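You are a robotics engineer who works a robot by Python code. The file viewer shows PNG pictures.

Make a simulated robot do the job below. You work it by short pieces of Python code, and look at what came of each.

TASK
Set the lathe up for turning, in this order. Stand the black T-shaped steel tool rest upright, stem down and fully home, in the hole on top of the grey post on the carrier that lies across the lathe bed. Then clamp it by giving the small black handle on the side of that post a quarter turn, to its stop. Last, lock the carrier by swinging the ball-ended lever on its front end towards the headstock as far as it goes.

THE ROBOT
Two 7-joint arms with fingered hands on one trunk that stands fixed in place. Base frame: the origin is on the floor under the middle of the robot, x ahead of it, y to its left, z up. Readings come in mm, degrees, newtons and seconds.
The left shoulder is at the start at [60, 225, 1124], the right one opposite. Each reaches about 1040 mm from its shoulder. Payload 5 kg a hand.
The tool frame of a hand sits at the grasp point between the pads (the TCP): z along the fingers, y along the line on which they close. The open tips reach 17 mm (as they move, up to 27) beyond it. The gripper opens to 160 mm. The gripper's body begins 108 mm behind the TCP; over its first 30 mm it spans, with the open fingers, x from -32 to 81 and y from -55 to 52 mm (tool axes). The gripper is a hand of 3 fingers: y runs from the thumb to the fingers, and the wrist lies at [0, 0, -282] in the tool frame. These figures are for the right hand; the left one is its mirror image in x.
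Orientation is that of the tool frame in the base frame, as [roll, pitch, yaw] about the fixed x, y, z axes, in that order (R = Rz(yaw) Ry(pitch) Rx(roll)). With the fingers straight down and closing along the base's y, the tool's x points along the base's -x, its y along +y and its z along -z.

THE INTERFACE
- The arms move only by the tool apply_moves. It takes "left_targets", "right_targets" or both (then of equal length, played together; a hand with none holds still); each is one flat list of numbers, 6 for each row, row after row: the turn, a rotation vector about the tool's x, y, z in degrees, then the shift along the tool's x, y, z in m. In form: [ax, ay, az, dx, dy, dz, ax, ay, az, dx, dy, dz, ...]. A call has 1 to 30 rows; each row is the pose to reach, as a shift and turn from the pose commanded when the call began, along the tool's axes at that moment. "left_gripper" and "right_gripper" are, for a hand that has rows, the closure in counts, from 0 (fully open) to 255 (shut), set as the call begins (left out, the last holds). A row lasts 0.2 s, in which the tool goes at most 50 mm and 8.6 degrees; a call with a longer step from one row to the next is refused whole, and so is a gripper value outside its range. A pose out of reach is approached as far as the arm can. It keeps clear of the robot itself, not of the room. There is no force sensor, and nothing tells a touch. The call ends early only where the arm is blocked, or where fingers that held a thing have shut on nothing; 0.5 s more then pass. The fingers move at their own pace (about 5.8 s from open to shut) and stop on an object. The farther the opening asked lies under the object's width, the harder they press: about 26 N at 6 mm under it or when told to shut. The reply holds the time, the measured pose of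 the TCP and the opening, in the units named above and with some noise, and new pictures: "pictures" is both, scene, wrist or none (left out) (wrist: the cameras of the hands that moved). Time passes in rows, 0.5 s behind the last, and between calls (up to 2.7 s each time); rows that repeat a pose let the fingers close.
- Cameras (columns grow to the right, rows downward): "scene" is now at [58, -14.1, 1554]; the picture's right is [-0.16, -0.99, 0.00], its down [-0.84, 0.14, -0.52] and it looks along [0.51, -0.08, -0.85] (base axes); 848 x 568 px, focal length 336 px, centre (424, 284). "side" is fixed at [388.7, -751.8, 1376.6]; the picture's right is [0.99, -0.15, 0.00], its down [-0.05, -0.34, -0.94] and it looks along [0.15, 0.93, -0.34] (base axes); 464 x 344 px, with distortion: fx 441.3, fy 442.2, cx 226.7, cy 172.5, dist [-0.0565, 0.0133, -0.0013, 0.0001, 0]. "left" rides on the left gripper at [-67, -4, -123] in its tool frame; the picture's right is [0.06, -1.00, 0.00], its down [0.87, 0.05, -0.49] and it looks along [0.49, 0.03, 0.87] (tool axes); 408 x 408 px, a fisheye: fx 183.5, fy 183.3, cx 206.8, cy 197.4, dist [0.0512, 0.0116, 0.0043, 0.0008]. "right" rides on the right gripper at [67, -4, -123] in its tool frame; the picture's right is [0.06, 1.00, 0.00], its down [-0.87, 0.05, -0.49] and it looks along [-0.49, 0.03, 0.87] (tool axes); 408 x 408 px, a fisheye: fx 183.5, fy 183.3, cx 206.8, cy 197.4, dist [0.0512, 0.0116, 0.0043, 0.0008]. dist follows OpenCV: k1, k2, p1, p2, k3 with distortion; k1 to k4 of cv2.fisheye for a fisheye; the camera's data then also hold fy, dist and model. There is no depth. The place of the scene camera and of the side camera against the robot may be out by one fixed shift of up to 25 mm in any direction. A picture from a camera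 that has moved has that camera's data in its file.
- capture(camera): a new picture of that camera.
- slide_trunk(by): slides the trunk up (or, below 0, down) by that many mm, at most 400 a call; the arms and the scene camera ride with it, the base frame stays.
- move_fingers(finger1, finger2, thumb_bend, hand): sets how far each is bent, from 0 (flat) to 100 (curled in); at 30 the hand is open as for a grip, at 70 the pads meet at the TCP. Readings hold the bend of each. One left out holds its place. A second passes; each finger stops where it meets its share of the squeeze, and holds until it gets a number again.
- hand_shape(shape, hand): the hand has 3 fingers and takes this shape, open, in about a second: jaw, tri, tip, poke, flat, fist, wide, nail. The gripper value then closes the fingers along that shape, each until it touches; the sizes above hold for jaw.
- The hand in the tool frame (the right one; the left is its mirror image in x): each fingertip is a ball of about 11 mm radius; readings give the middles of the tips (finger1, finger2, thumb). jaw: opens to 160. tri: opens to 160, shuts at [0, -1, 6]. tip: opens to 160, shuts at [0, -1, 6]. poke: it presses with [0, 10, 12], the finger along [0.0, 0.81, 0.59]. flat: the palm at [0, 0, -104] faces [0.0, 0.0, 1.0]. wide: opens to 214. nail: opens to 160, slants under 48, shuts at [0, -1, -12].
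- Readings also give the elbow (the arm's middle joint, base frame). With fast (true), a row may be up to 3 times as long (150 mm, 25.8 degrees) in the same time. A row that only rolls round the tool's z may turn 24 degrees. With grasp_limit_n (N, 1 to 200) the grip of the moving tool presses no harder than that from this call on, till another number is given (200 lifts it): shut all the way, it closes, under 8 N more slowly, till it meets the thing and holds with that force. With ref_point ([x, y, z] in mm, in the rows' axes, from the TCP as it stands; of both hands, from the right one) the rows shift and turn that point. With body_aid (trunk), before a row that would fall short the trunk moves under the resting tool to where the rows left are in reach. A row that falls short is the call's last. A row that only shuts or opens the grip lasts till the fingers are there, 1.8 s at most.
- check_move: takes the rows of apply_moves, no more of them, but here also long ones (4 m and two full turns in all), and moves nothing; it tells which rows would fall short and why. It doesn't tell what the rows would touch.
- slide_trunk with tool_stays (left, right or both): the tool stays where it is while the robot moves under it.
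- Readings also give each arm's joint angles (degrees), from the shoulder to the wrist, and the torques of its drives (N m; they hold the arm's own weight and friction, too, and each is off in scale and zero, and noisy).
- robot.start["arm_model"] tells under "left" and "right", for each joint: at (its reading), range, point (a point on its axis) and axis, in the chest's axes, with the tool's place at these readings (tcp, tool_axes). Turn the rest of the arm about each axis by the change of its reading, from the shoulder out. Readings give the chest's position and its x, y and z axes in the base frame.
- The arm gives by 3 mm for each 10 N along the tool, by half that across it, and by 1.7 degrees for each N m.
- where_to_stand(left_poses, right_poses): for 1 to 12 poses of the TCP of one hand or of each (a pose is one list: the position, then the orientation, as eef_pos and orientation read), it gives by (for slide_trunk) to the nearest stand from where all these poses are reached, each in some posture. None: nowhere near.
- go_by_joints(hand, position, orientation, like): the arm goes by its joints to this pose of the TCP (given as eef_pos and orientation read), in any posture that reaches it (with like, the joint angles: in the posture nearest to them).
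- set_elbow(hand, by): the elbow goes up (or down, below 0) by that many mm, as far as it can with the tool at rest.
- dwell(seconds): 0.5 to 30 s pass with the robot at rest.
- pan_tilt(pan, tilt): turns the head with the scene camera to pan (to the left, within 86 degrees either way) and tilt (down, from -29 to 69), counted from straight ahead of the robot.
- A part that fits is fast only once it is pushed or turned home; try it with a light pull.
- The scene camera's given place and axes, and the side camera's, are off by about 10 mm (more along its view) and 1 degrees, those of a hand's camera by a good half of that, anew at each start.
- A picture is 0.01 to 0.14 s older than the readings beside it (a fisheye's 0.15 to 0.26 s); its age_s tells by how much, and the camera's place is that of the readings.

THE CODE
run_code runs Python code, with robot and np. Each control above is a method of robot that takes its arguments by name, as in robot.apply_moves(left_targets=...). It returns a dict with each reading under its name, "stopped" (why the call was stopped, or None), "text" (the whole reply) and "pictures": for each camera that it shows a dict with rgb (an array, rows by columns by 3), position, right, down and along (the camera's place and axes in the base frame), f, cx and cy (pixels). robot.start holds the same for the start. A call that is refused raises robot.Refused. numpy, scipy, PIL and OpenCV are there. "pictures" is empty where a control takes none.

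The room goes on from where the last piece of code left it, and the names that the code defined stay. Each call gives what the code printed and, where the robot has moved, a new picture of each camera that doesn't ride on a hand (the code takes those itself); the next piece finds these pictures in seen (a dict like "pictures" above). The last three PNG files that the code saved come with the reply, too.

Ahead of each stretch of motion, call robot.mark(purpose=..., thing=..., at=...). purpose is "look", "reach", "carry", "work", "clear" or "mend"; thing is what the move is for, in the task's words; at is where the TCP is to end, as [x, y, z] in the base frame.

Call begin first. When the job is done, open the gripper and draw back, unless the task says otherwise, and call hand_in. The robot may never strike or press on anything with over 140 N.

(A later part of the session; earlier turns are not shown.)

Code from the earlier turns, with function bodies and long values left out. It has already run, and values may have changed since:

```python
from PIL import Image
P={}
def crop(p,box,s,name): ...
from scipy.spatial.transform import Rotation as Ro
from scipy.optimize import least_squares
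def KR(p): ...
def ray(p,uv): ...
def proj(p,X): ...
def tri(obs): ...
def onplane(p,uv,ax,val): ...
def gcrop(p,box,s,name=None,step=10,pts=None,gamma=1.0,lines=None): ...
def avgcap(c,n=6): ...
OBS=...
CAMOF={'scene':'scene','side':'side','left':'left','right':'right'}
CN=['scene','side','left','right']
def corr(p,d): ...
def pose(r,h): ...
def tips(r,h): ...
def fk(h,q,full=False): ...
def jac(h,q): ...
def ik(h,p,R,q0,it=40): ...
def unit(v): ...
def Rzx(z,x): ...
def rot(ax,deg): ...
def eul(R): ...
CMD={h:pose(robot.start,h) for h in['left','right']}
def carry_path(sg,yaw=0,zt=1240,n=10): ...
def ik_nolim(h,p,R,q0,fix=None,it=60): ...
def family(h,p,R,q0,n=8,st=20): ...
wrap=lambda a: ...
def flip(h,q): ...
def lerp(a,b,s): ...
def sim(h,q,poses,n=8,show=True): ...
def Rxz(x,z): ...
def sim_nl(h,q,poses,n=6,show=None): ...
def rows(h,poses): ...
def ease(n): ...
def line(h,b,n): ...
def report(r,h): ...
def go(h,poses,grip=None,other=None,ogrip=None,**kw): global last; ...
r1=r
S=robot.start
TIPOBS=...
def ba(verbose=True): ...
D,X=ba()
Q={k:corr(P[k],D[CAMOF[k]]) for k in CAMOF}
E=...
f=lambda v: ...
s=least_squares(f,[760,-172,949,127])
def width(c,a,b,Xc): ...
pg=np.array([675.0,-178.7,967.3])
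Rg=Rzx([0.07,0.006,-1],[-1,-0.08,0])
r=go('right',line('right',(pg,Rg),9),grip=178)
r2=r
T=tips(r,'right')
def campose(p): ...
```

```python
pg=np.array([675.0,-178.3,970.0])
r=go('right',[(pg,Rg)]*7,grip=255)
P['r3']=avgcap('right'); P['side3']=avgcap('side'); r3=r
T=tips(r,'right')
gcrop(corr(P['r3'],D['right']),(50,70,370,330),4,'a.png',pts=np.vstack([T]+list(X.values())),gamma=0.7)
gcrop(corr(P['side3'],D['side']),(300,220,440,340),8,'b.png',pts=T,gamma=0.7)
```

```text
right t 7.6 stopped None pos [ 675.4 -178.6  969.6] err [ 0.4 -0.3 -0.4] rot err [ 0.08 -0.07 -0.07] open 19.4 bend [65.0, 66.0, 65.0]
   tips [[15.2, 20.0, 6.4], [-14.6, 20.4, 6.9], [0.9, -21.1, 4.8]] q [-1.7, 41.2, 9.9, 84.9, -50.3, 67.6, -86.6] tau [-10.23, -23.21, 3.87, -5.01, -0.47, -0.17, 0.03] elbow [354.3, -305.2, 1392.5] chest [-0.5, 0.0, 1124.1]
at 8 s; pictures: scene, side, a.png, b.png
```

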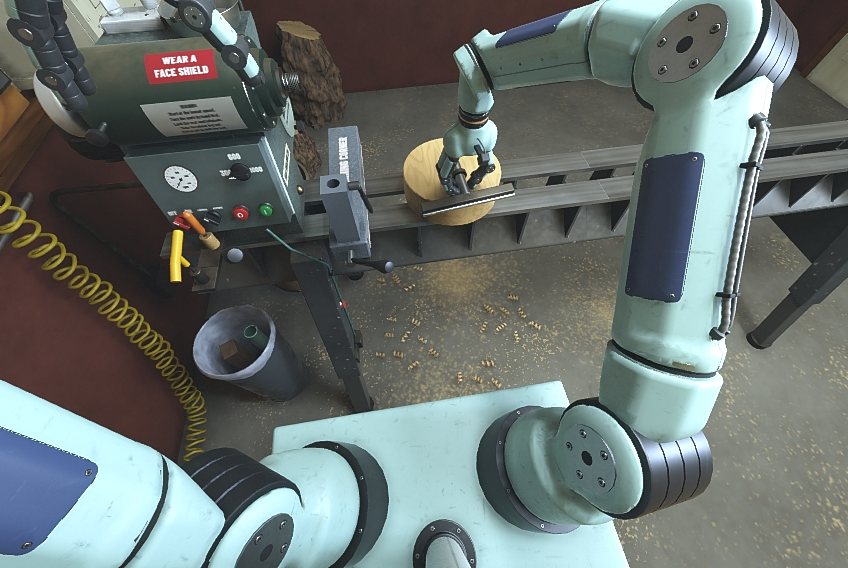

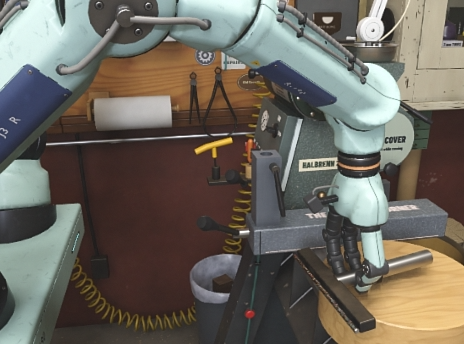

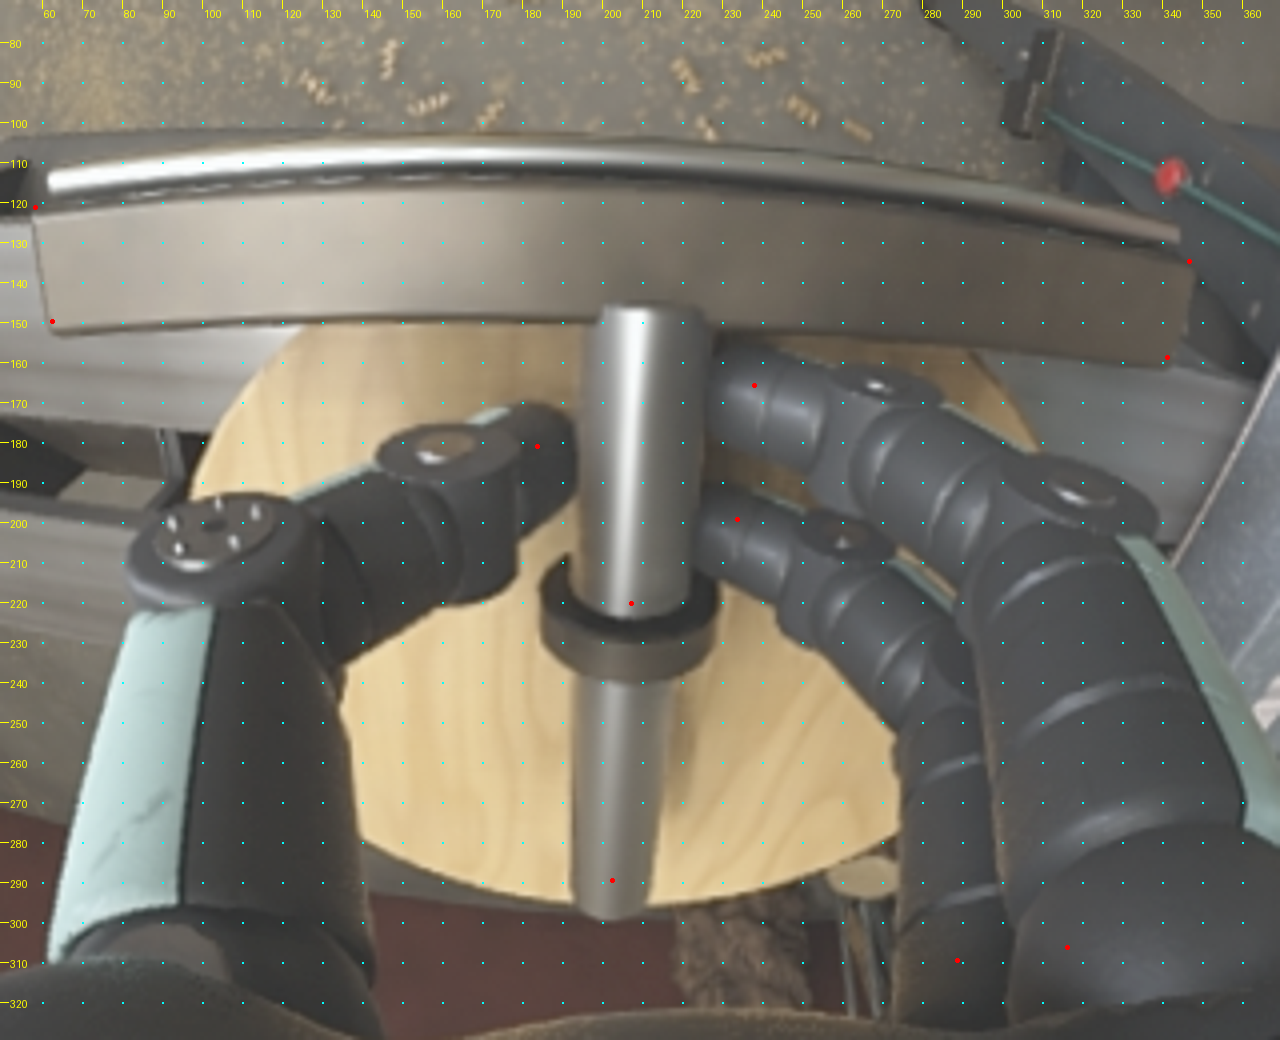

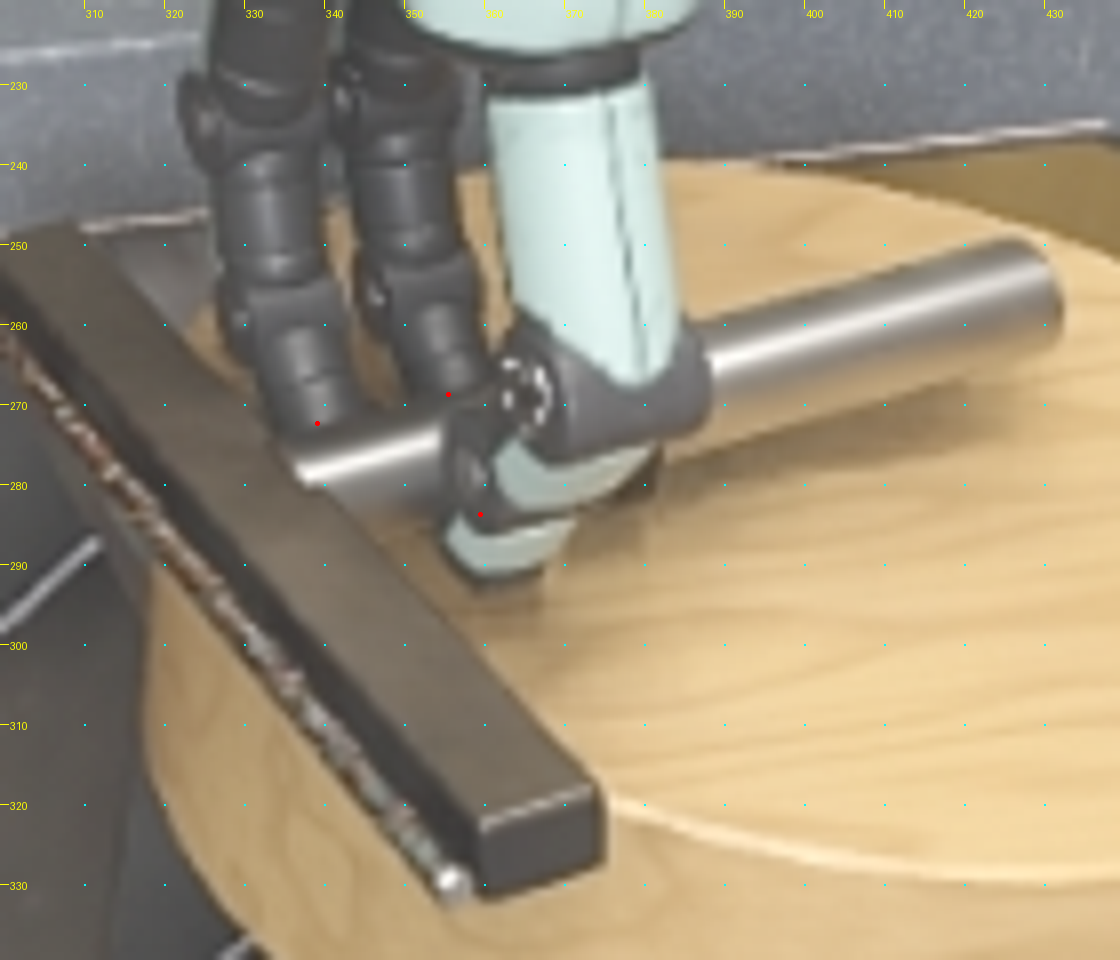

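```python
robot.mark(purpose='carry',thing='black T-shaped steel tool rest',at=[592,113,1125])
r=go('right',line('right',(pg+[-3,0,60],Rg),8))
P['r4']=avgcap('right'); P['side4']=avgcap('side'); r4=r
T=tips(r,'right')
gcrop(corr(P['r4'],D['right']),(50,70,370,330),4,'a.png',pts=T,gamma=0.7)
gcrop(corr(P['side4'],D['side']),(280,180,460,340),7,'b.png',pts=T,gamma=0.7)
```

```text
right t 9.6 stopped None pos [ 672.9 -178.3 1031.3] err [0.9 0.  1.3] rot err [ 0.08 -0.07  0.03] open 18.5 bend [65.0, 65.0, 65.0]
   tips [[14.5, 20.4, 6.0], [-14.6, 20.4, 6.9], [-0.3, -21.3, 3.9]] q [-3.7, 37.3, 10.1, 81.9, -50.6, 75.8, -91.1] tau [-15.22, -29.15, 5.96, -8.26, -0.42, -0.24, 0.01] elbow [332.2, -302.4, 1410.3] chest [0.7, -0.7, 1124.4]
at 10 s; pictures: scene, side, a.png, b.png
```

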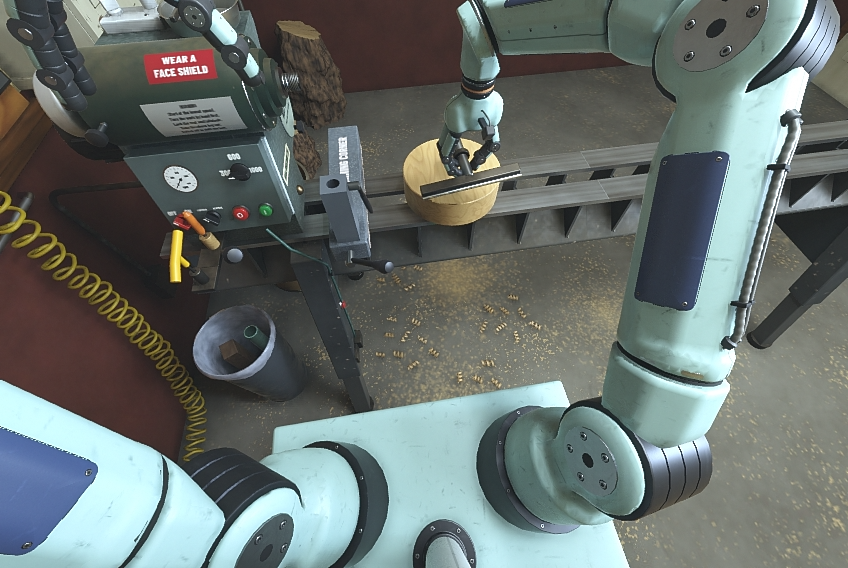

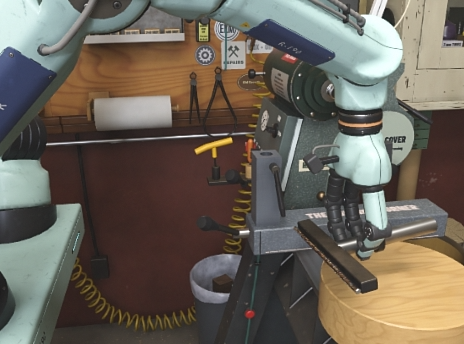

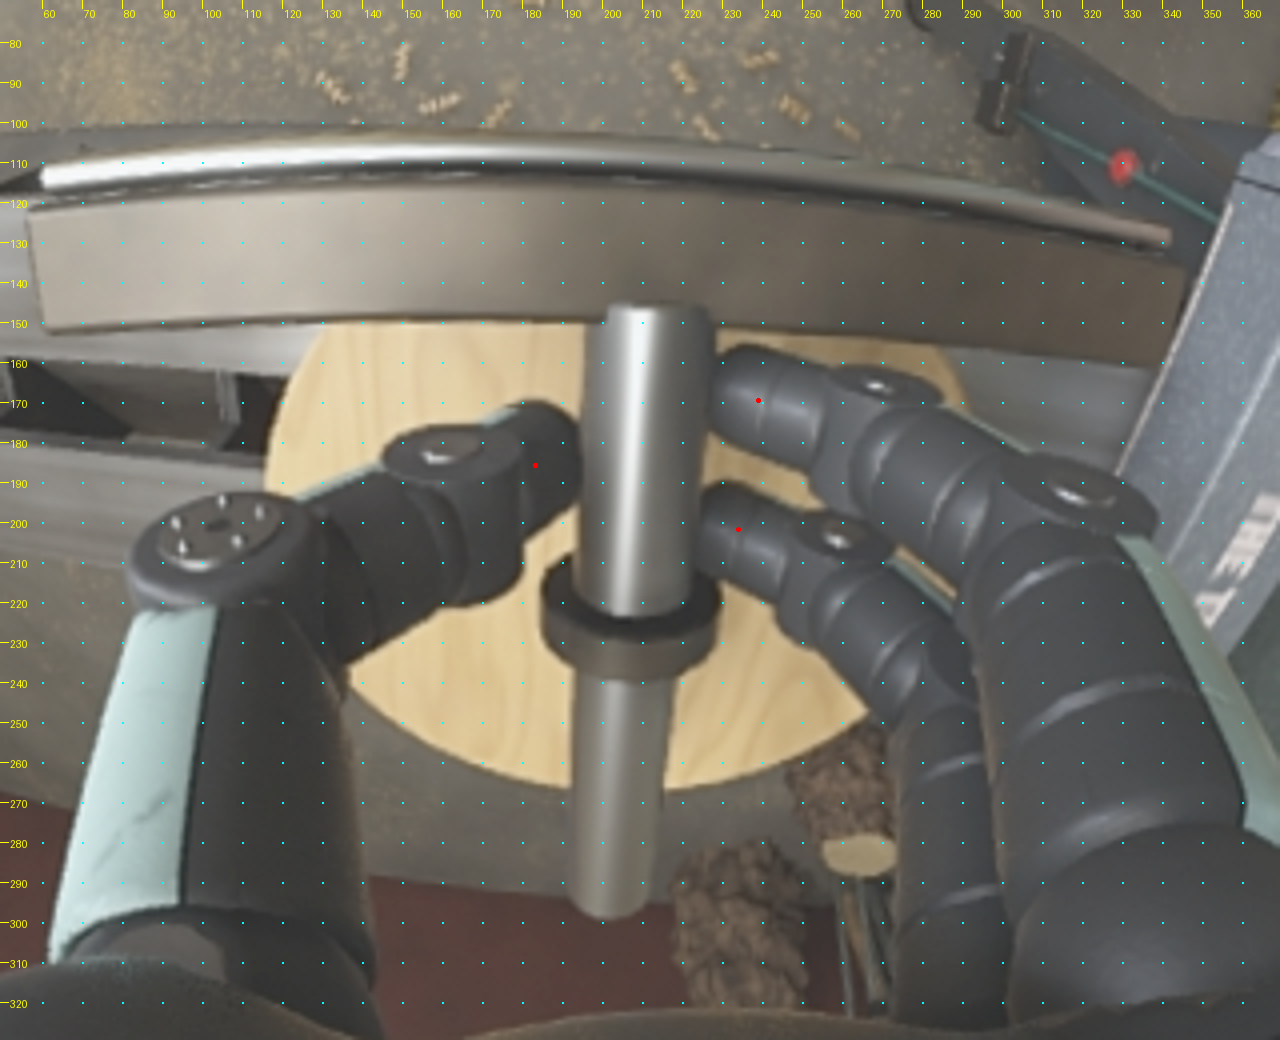

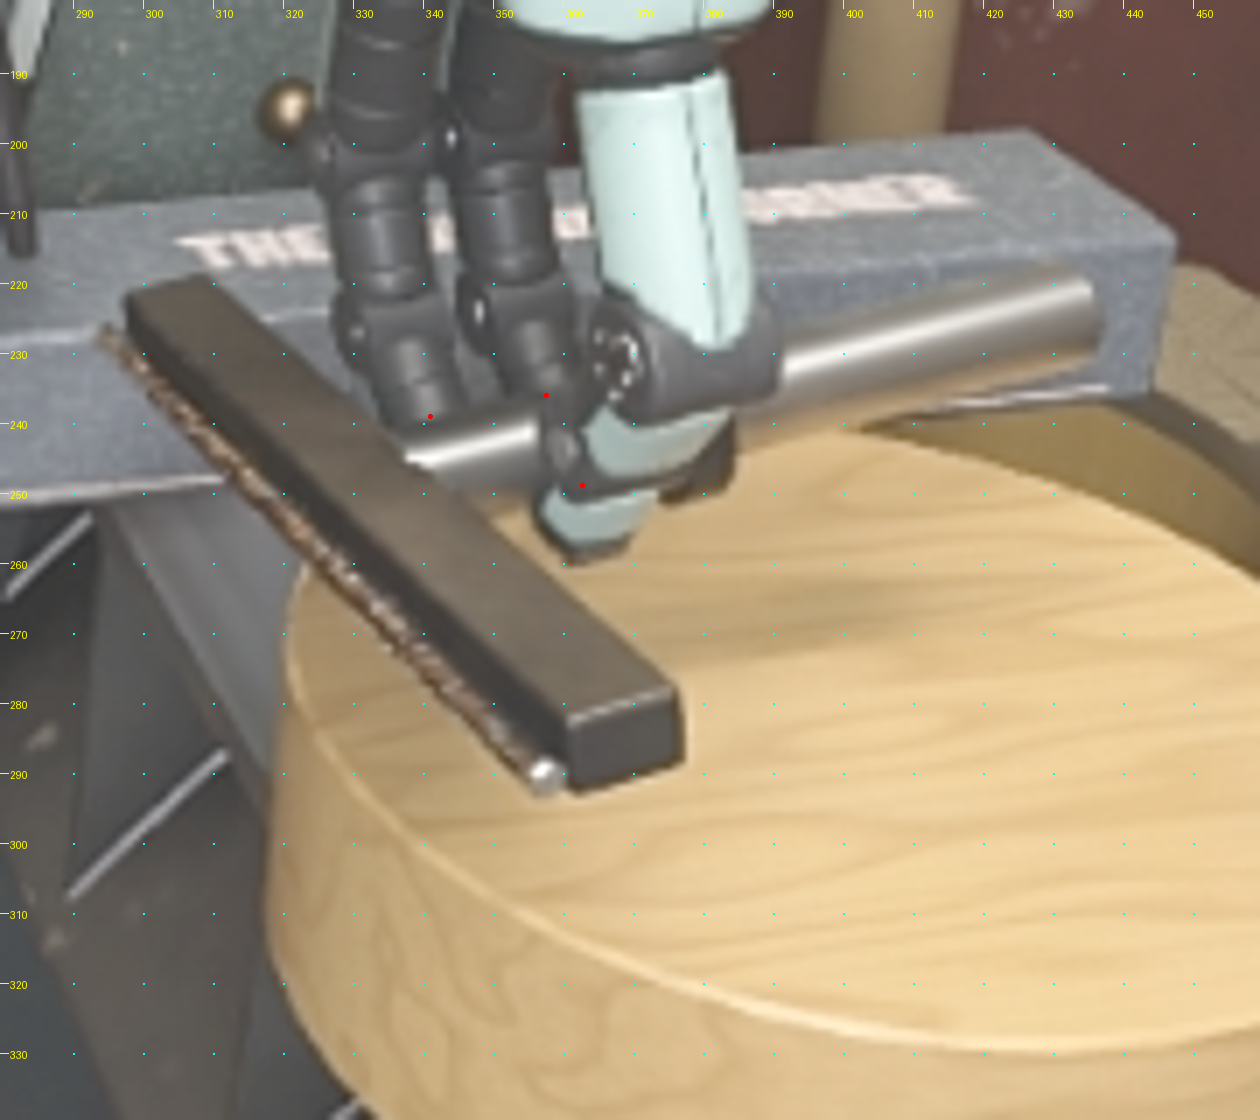

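```python
CAMOF.update({'r2':'right'})
for n,uv in {'bLF':(348,136.5),'bLB':(341.5,161.3),'bRF':(57.7,123.3),'bRB':(62.7,153.5),'collar':(207.5,221),'stemend':(202.5,290.7)}.items(): OBS[n]['r2']=uv
D,X=ba()
p3,R3=pose(r3,'right')
tl={n:R3.T@(X[n]-p3) for n in ['bLF','bLB','bRF','bRB','collar','stemend']}; print(tl)
sd_t=unit(tl['stemend']-tl['collar']); bar_t=unit(tl['bLF']+tl['bLB']-tl['bRF']-tl['bRB']); print(sd_t,bar_t)
Rins=Ro.align_vectors([[0,0,-1],[0,-1,0]],[sd_t,bar_t],weights=[100,1])[0].as_matrix(); Rins=rot([0,0,1],1)@Rins; print(Rins)
ppre=X['hole']+[0,0,22]-Rins@tl['stemend']; print(ppre)
p0,R0=CMD['right']
def carry(s):
    sr=min(1,s/0.93); 
    Rm=rot([0,1,0],-90*sr)@R0@rot([0,0,1],-180*sr)
    Re=rot([0,1,0],-90)@R0@rot([0,0,1],-180)
    R=Rm@Ro.from_rotvec(sr*Ro.from_matrix(Re.T@Rins).as_rotvec()).as_matrix()
    c=[p0,np.array([650,-185,1200.]),np.array([590,-40,1275.]),ppre]
    p=(1-s)**3*c[0]+3*s*(1-s)**2*c[1]+3*s*s*(1-s)*c[2]+s**3*c[3]
    return p,R
def trap(n,k=4):
    v=np.minimum(1,np.minimum(np.arange(1,n+1),np.arange(n,0,-1))/(k+0.0)); return np.cumsum(v)/v.sum()
def carry(s):
    Rm=rot([0,1,0],-90*s)@R0@rot([0,0,1],-180*s); Re=rot([0,1,0],-90)@R0@rot([0,0,1],-180)
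    R=Rm@Ro.from_rotvec(s*Ro.from_matrix(Re.T@Rins).as_rotvec()).as_matrix()
    c=[p0,np.array([650,-185,1200.]),np.array([590,-40,1275.]),ppre]
    return (1-s)**3*c[0]+3*s*(1-s)**2*c[1]+3*s*s*(1-s)*c[2]+s**3*c[3],R
path=[carry(s) for s in trap(30,4)]
def steps(h,ps):
    a=[CMD[h]]+list(ps); return max(np.linalg.norm(a[i+1][0]-a[i][0]) for i in range(len(ps))),max(np.degrees(Ro.from_matrix(a[i][1].T@a[i+1][1]).magnitude()) for i in range(len(ps)))
print(steps('right',path))
for p,R in path[2::3]: print(p.round(0),'tip',(p+R@tl['stemend']).round(0),'bar',(p+R@tl['bLF']).round(0),(p+R@tl['bRF']).round(0),'cam',(p+R@[80,0,-130]).round(0))
lpath=line('left',(CMD['left'][0]+[0,90,10],CMD['left'][1]),20); lpath+=[lpath[-1]]*10
print(robot.check_move(right_targets=rows('right',path),left_targets=rows('left',lpath))['text'])
```

```text
tip dz 0.37047526924340535
scene [-21.73   1.29  -8.58   0.53   0.59  -0.07]
side [-2.88  4.72  8.95  0.36  0.34 -0.59]
left [-2.14  2.59 -1.49  0.   -0.05  0.37]
right [-4.25  4.77  0.42  0.19 -0.5  -0.57]
pBL [ 624.38  139.8  1086.4 ] [1.51 1.09 1.65] {'scene': 0.5, 'side': 0.6, 'left': 0.9}
pBR [ 623.12   87.82 1086.39] [1.46 1.07 1.64] {'scene': 0.3, 'side': 0.9, 'left': 0.5}
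pFR [ 572.54   86.52 1086.41] [1.06 0.99 1.64] {'scene': 0.4, 'side': 0.6, 'left': 0.1, 'right': 1.3}
pFL [ 572.48  139.65 1086.39] [1.1  1.01 1.64] {'scene': 0.4, 'side': 0.1, 'left': 0.6, 'right': 0.8}
hole [ 598.55  113.56 1086.4 ] [1.09 0.99 1.63] {'scene': 0.3, 'side': 0.1, 'left': 0.2}
cBL [1021.97  161.94  929.53] [3.04 2.71 2.33] {'scene': 0.5, 'side': 0.2, 'right': 0.6}
cBR [1020.89   73.12  929.41] [2.79 2.1  2.29] {'scene': 0.3, 'side': 0.2, 'right': 0.1, 'r1': 0.8}
cFR [566.38  73.48 929.36] [1.4  1.58 2.24] {'scene': 1.5, 'side': 0.2, 'left': 1.2, 'right': 0.4}
bLB [637.37 -67.68 961.63] [0.9  1.08 1.92] {'scene': 0.7, 'side': 0.6, 'left': 0.4, 'right': 0.4, 'r1': 0.7, 'r2': 1.1}
bLF [616.09 -69.23 958.98] [0.74 1.02 1.83] {'scene': 0.5, 'side': 0.4, 'left': 0.3, 'right': 0.2, 'r1': 1.7, 'r2': 0.4}
bRB [ 654.07 -293.28  977.63] [0.95 0.84 1.73] {'scene': 1.0, 'side': 0.4, 'left': 0.2, 'right': 0.6, 'r1': 0.9, 'r2': 1.4}
bRF [ 632.63 -295.59  974.53] [0.76 0.81 1.72] {'scene': 0.4, 'side': 0.1, 'left': 0.2, 'right': 1.5, 'r1': 0.5, 'r2': 0.3}
collar [ 709.88 -176.42  970.48] [1.05 0.61 1.86] {'scene': 0.5, 'side': 0.3, 'left': 0.2, 'right': 0.5, 'r1': 0.4, 'r2': 0.2}
stemend [ 811.62 -168.21  982.4 ] [1.6  0.84 1.85] {'scene': 0.2, 'side': 0.1, 'right': 0.3, 'r1': 0.9, 'r2': 0.4}
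ball [458.91  33.48 975.69] [1.28 1.69 2.15] {'scene': 0.8, 'side': 0.6, 'left': 0.8, 'right': 1.1}
htip [622.26  51.38 969.96] [1.39 1.55 2.19] {'scene': 0.3, 'side': 0.2, 'right': 0.4}
lhub [538.42 118.11 901.76] [1.6  1.75 2.39] {'scene': 1.1, 'side': 0.3, 'left': 0.8, 'right': 1.1}
hhub [ 605.6    63.33 1068.64] [1.15 2.03 2.01] {'scene': 0.9, 'side': 0.2, 'left': 1.2}
[('r1', [-1.3, -1.3]), ('r1', [-0.3, -0.6]), ('r1', [-0.3, 0.3]), ('side1', [-0.3, 0.8]), ('side1', [-0.6, 0.6]), ('side1', [-0.3, -1.2]), ('scene1', [0.7, -0.4]), ('scene1', [0.0, 0.1]), ('side', [0.5, 0.5]), ('side', [-0.1, 0.6]), ('side', [0.3, -0.4]), ('side', [0.5, -0.9]), ('side', [0.0, 0.2]), ('scene', [-0.2, -0.5]), ('scene', [-1.0, 0.1]), ('scene', [-1.0, -0.5]), ('scene', [0.1, 1.3]), ('scene', [-1.3, 0.8]), ('left', [0.2, -0.2]), ('left', [0.4, 1.1]), ('left', [-0.4, 0.1]), ('right', [0.2, 1.4]), ('right', [0.0, 0.7]), ('right', [-0.2, 0.5])]
{'bLF': array([ 51.18, 113.68,   7.18]), 'bLB': array([ 29.71, 113.55,   6.06]), 'bRF': array([  51.33, -113.26,   -8.82]), 'bRB': array([  29.61, -112.64,  -10.36]), 'collar': array([-34.52,  -0.54,   1.59]), 'stemend': array([-137.18,   -0.32,   -3.  ])}
[-1.    0.   -0.04] [-0.    1.    0.07]
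[[-0.04 -0.05  1.  ]
 [ 0.   -1.   -0.05]
 [ 1.   -0.    0.04]]
[ 595.39  113.12 1245.58]
(np.float64(17.656626498584917), np.float64(7.330731122078548))
[ 668. -178. 1057.] tip [ 799. -144. 1082.] bar [ 592.  -80. 1039.] [ 645. -301. 1062.] cam [ 571. -199. 1173.]
[ 658. -170. 1107.] tip [ 765.  -94. 1148.] bar [ 560. -104. 1067.] [ 675. -292. 1120.] cam [ 554. -216. 1208.]
[ 647. -152. 1149.] tip [ 717.  -42. 1193.] bar [ 543. -125. 1086.] [ 697. -261. 1184.] cam [ 544. -219. 1240.]
[ 635. -126. 1185.] tip [ 664.    5. 1214.] bar [ 542. -141. 1103.] [ 704. -208. 1247.] cam [ 538. -205. 1271.]
[ 623.  -93. 1213.] tip [ 616.   44. 1212.] bar [ 554. -148. 1125.] [ 696. -139. 1303.] cam [ 531. -175. 1302.]
[ 613.  -53. 1233.] tip [ 582.   74. 1193.] bar [ 572. -143. 1156.] [ 673.  -59. 1342.] cam [ 521. -129. 1329.]
[ 604.  -10. 1246.] tip [ 566.   94. 1164.] bar [ 589. -123. 1196.] [ 644.   27. 1359.] cam [ 505.  -69. 1347.]
[ 598.   38. 1252.] tip [ 569.  105. 1136.] bar [ 599.  -86. 1240.] [ 614.  112. 1351.] cam [ 487.    2. 1350.]
[ 595.   88. 1250.] tip [ 586.  111. 1115.] bar [ 598.  -33. 1281.] [ 595.  191. 1319.] cam [ 469.   80. 1335.]
[ 595.  113. 1246.] tip [ 599.  114. 1108.] bar [ 594.   -1. 1297.] [ 590.  227. 1297.] cam [ 462.  120. 1320.]
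every row is in reach
left fingertips at the last pose, as now bent (base frame): [[493.0, 413.0, 1365.0], [463.0, 413.0, 1365.0], [478.0, 230.0, 1366.0]]
right fingertips at the last pose, as now bent (base frame): [[599.0, 92.0, 1260.0], [602.0, 93.0, 1230.0], [600.0, 134.0, 1245.0]]
at 10 s; pictures: scene, side
```

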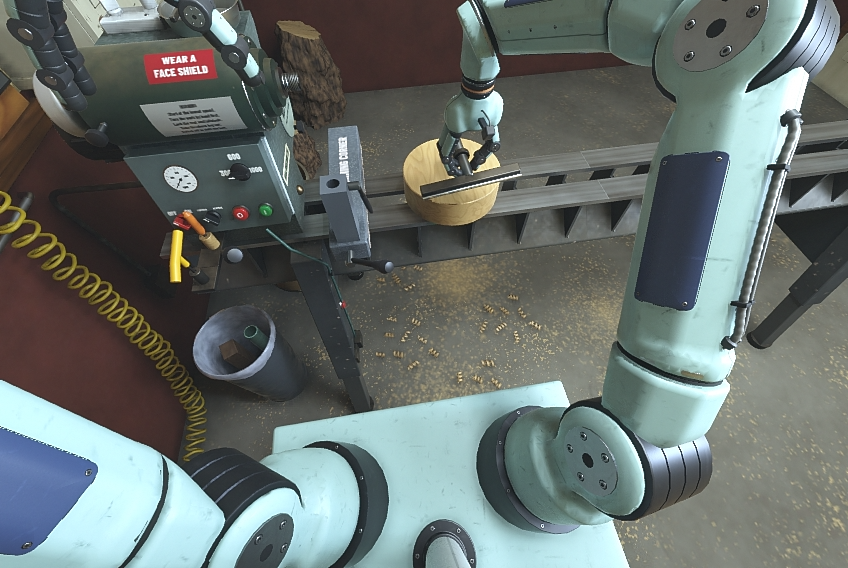

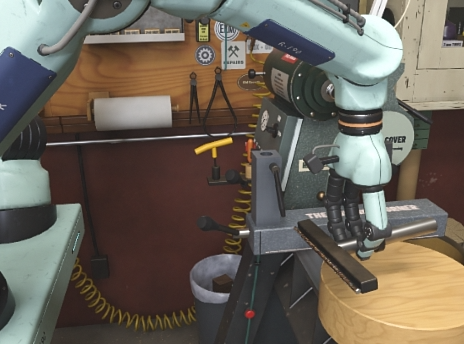

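```python
r=go('right',path,other=lpath)
P['r5']=avgcap('right'); P['side5']=avgcap('side'); P['l5']=avgcap('left'); r5=r
p,R=pose(r,'right')
pts=np.vstack([tips(r,'right')]+[p+R@v for v in tl.values()]+[X[n] for n in ['hole','pBL','pBR','pFR','pFL','htip','hhub','ball']])
gcrop(corr(P['r5'],D['right']),(50,70,370,408),4,'a.png',pts=pts,gamma=0.7)
gcrop(corr(P['side5'],D['side']),(200,30,330,190),8,'b.png',pts=pts,gamma=0.7)
gcrop(corr(P['l5'],D['left']),(240,20,400,160),8,'c.png',pts=pts,gamma=0.7)
```

```text
left t 16.7 stopped None pos [ 478.3  323.9 1370.1] err [ 0.   1.  -1.1] rot err [0. 0. 0.] open 159.8 bend [30.0, 30.0, 30.0]
   tips [[-15.0, 92.0, 5.9], [14.8, 90.6, 5.1], [0.3, -92.3, 5.3]] q [-23.0, 8.8, -13.7, 64.8, -72.9, 140.2, 39.5] tau [-5.88, -10.82, 3.61, -8.55, 0.06, 0.21, 0.0] elbow [156.0, 331.9, 1501.4] chest [0.4, 0.7, 1125.1]
right t 16.7 stopped None pos [ 595.3  114.9 1245.8] err [-0.09  1.78  0.22] rot err [-0.05 -0.24  0.19] open 18.4 bend [65.0, 65.0, 66.0]
   tips [[14.5, 20.4, 6.0], [-14.6, 20.4, 6.9], [0.3, -20.2, 5.0]] q [-59.7, 38.2, -5.3, 119.8, -149.4, 94.8, -155.6] tau [-8.82, -23.52, -0.37, -8.38, -4.68, 1.54, -0.02] elbow [204.8, -99.6, 1482.4] chest [0.4, 0.7, 1125.1]
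at 17 s; pictures: scene, side, a.png, b.png, c.png
```

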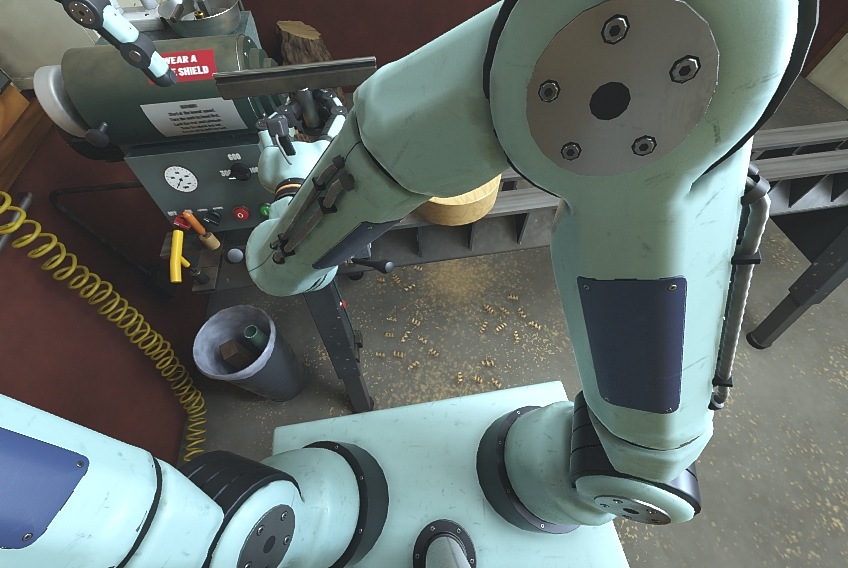

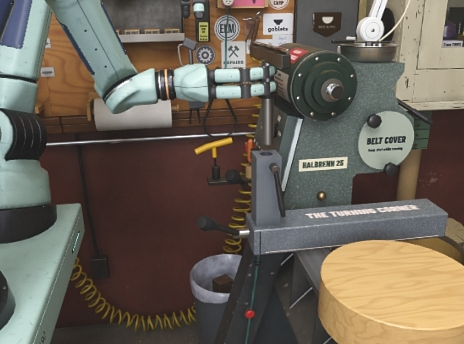

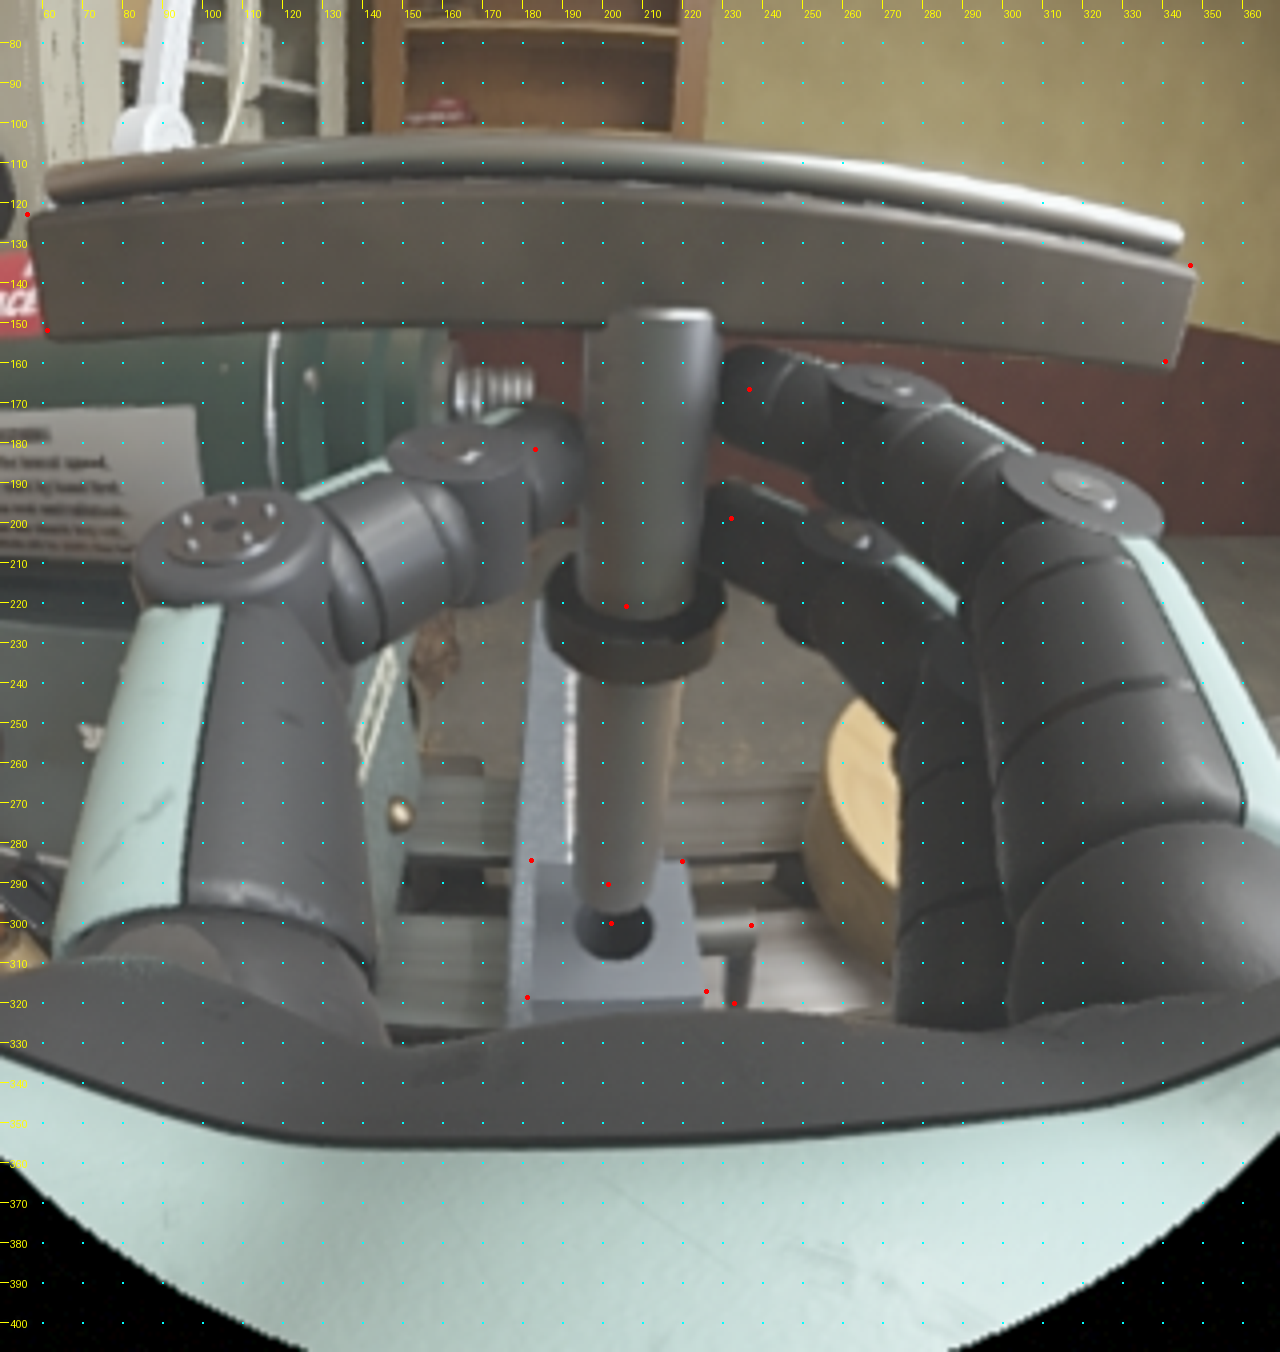

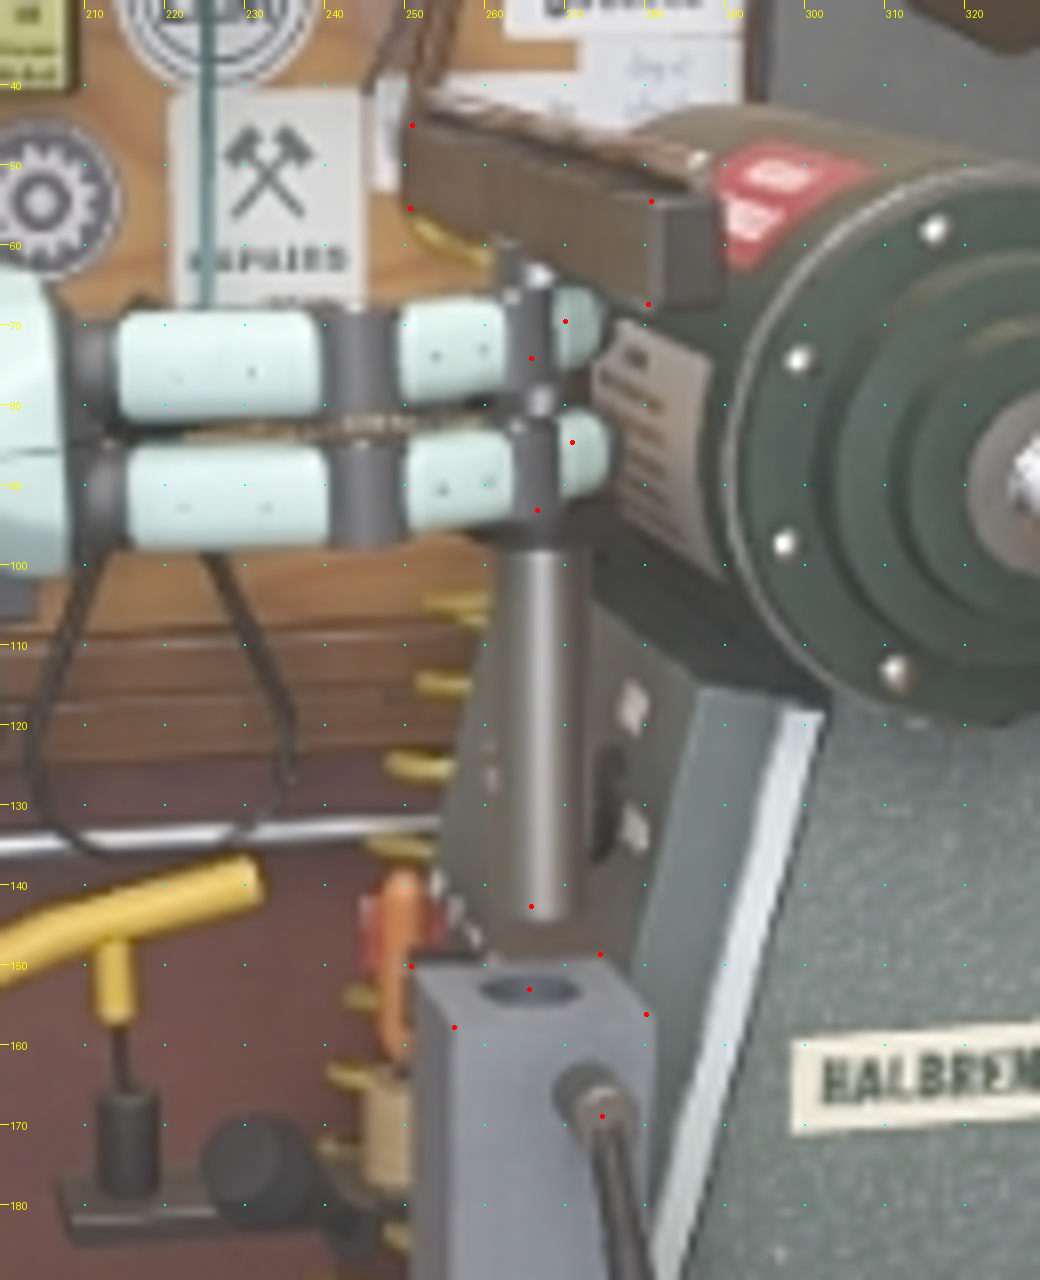

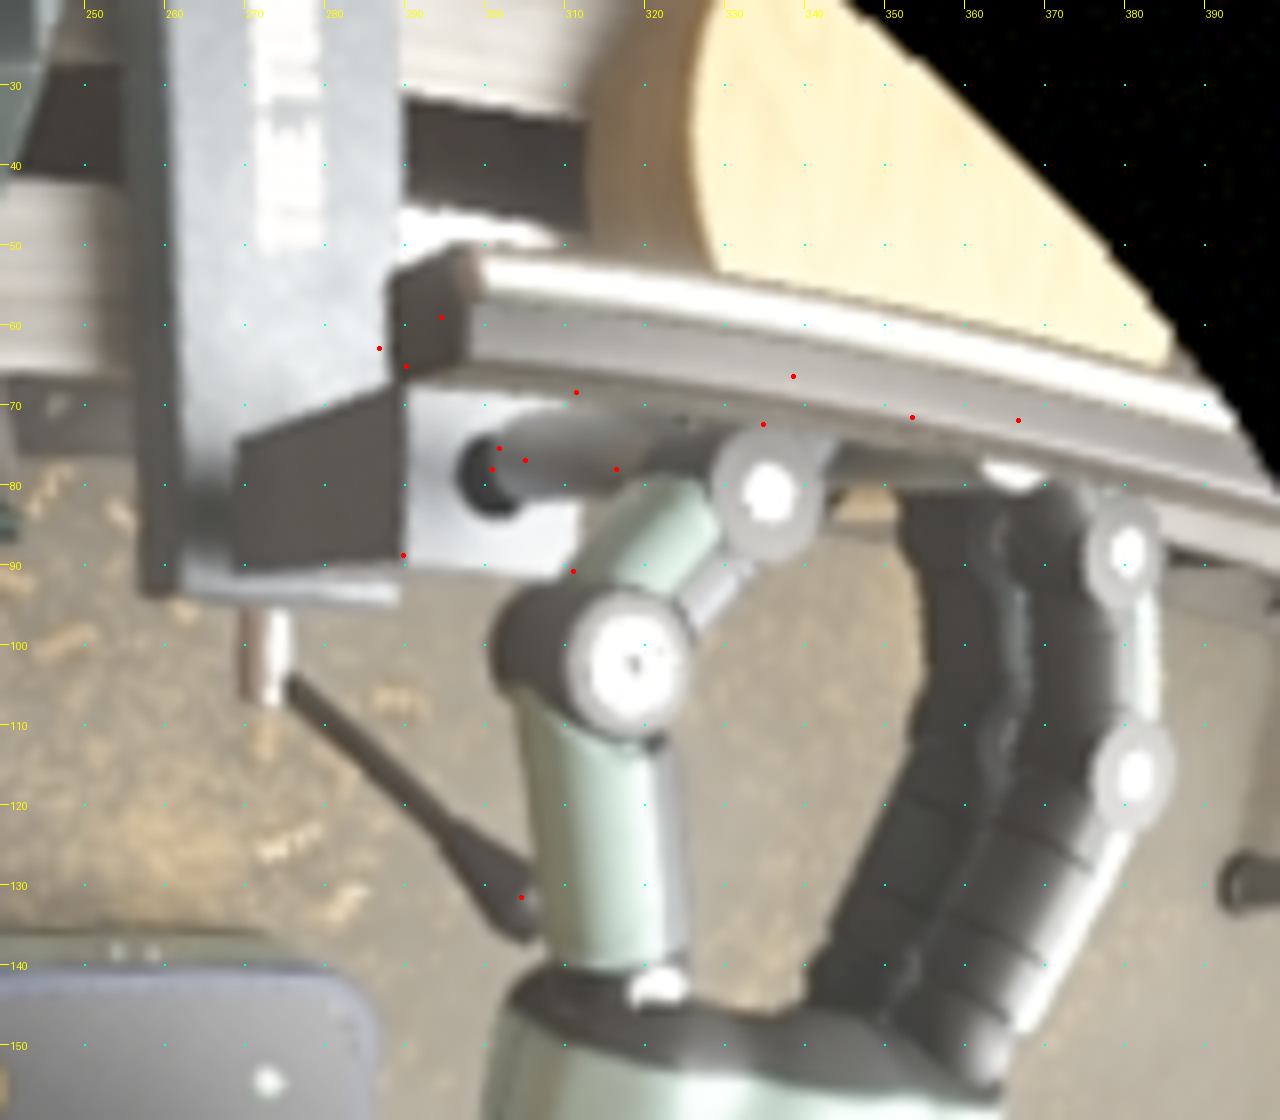

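```python
Q={'r':corr(P['r5'],D['right']),'s':corr(P['side5'],D['side']),'l':corr(P['l5'],D['left'])}
df=dict(Q['s']); df['rgb']=np.clip(np.abs(P['side5']['rgb'].astype(float)-P['side']['rgb'])*8,0,255).astype(np.uint8)
i1=gcrop(df,(248,88,288,162),15,step=5); i2=gcrop(Q['s'],(248,88,288,162),15,step=5,gamma=0.6)
Image.fromarray(np.hstack([i1,i2])).save('a.png')
gcrop(Q['r'],(170,230,245,325),13,'b.png',step=5,gamma=0.7)
gcrop(Q['l'],(280,58,335,98),22,'c.png',step=5,gamma=0.7)
```

```text
at 17 s; pictures: a.png, b.png, c.png
```

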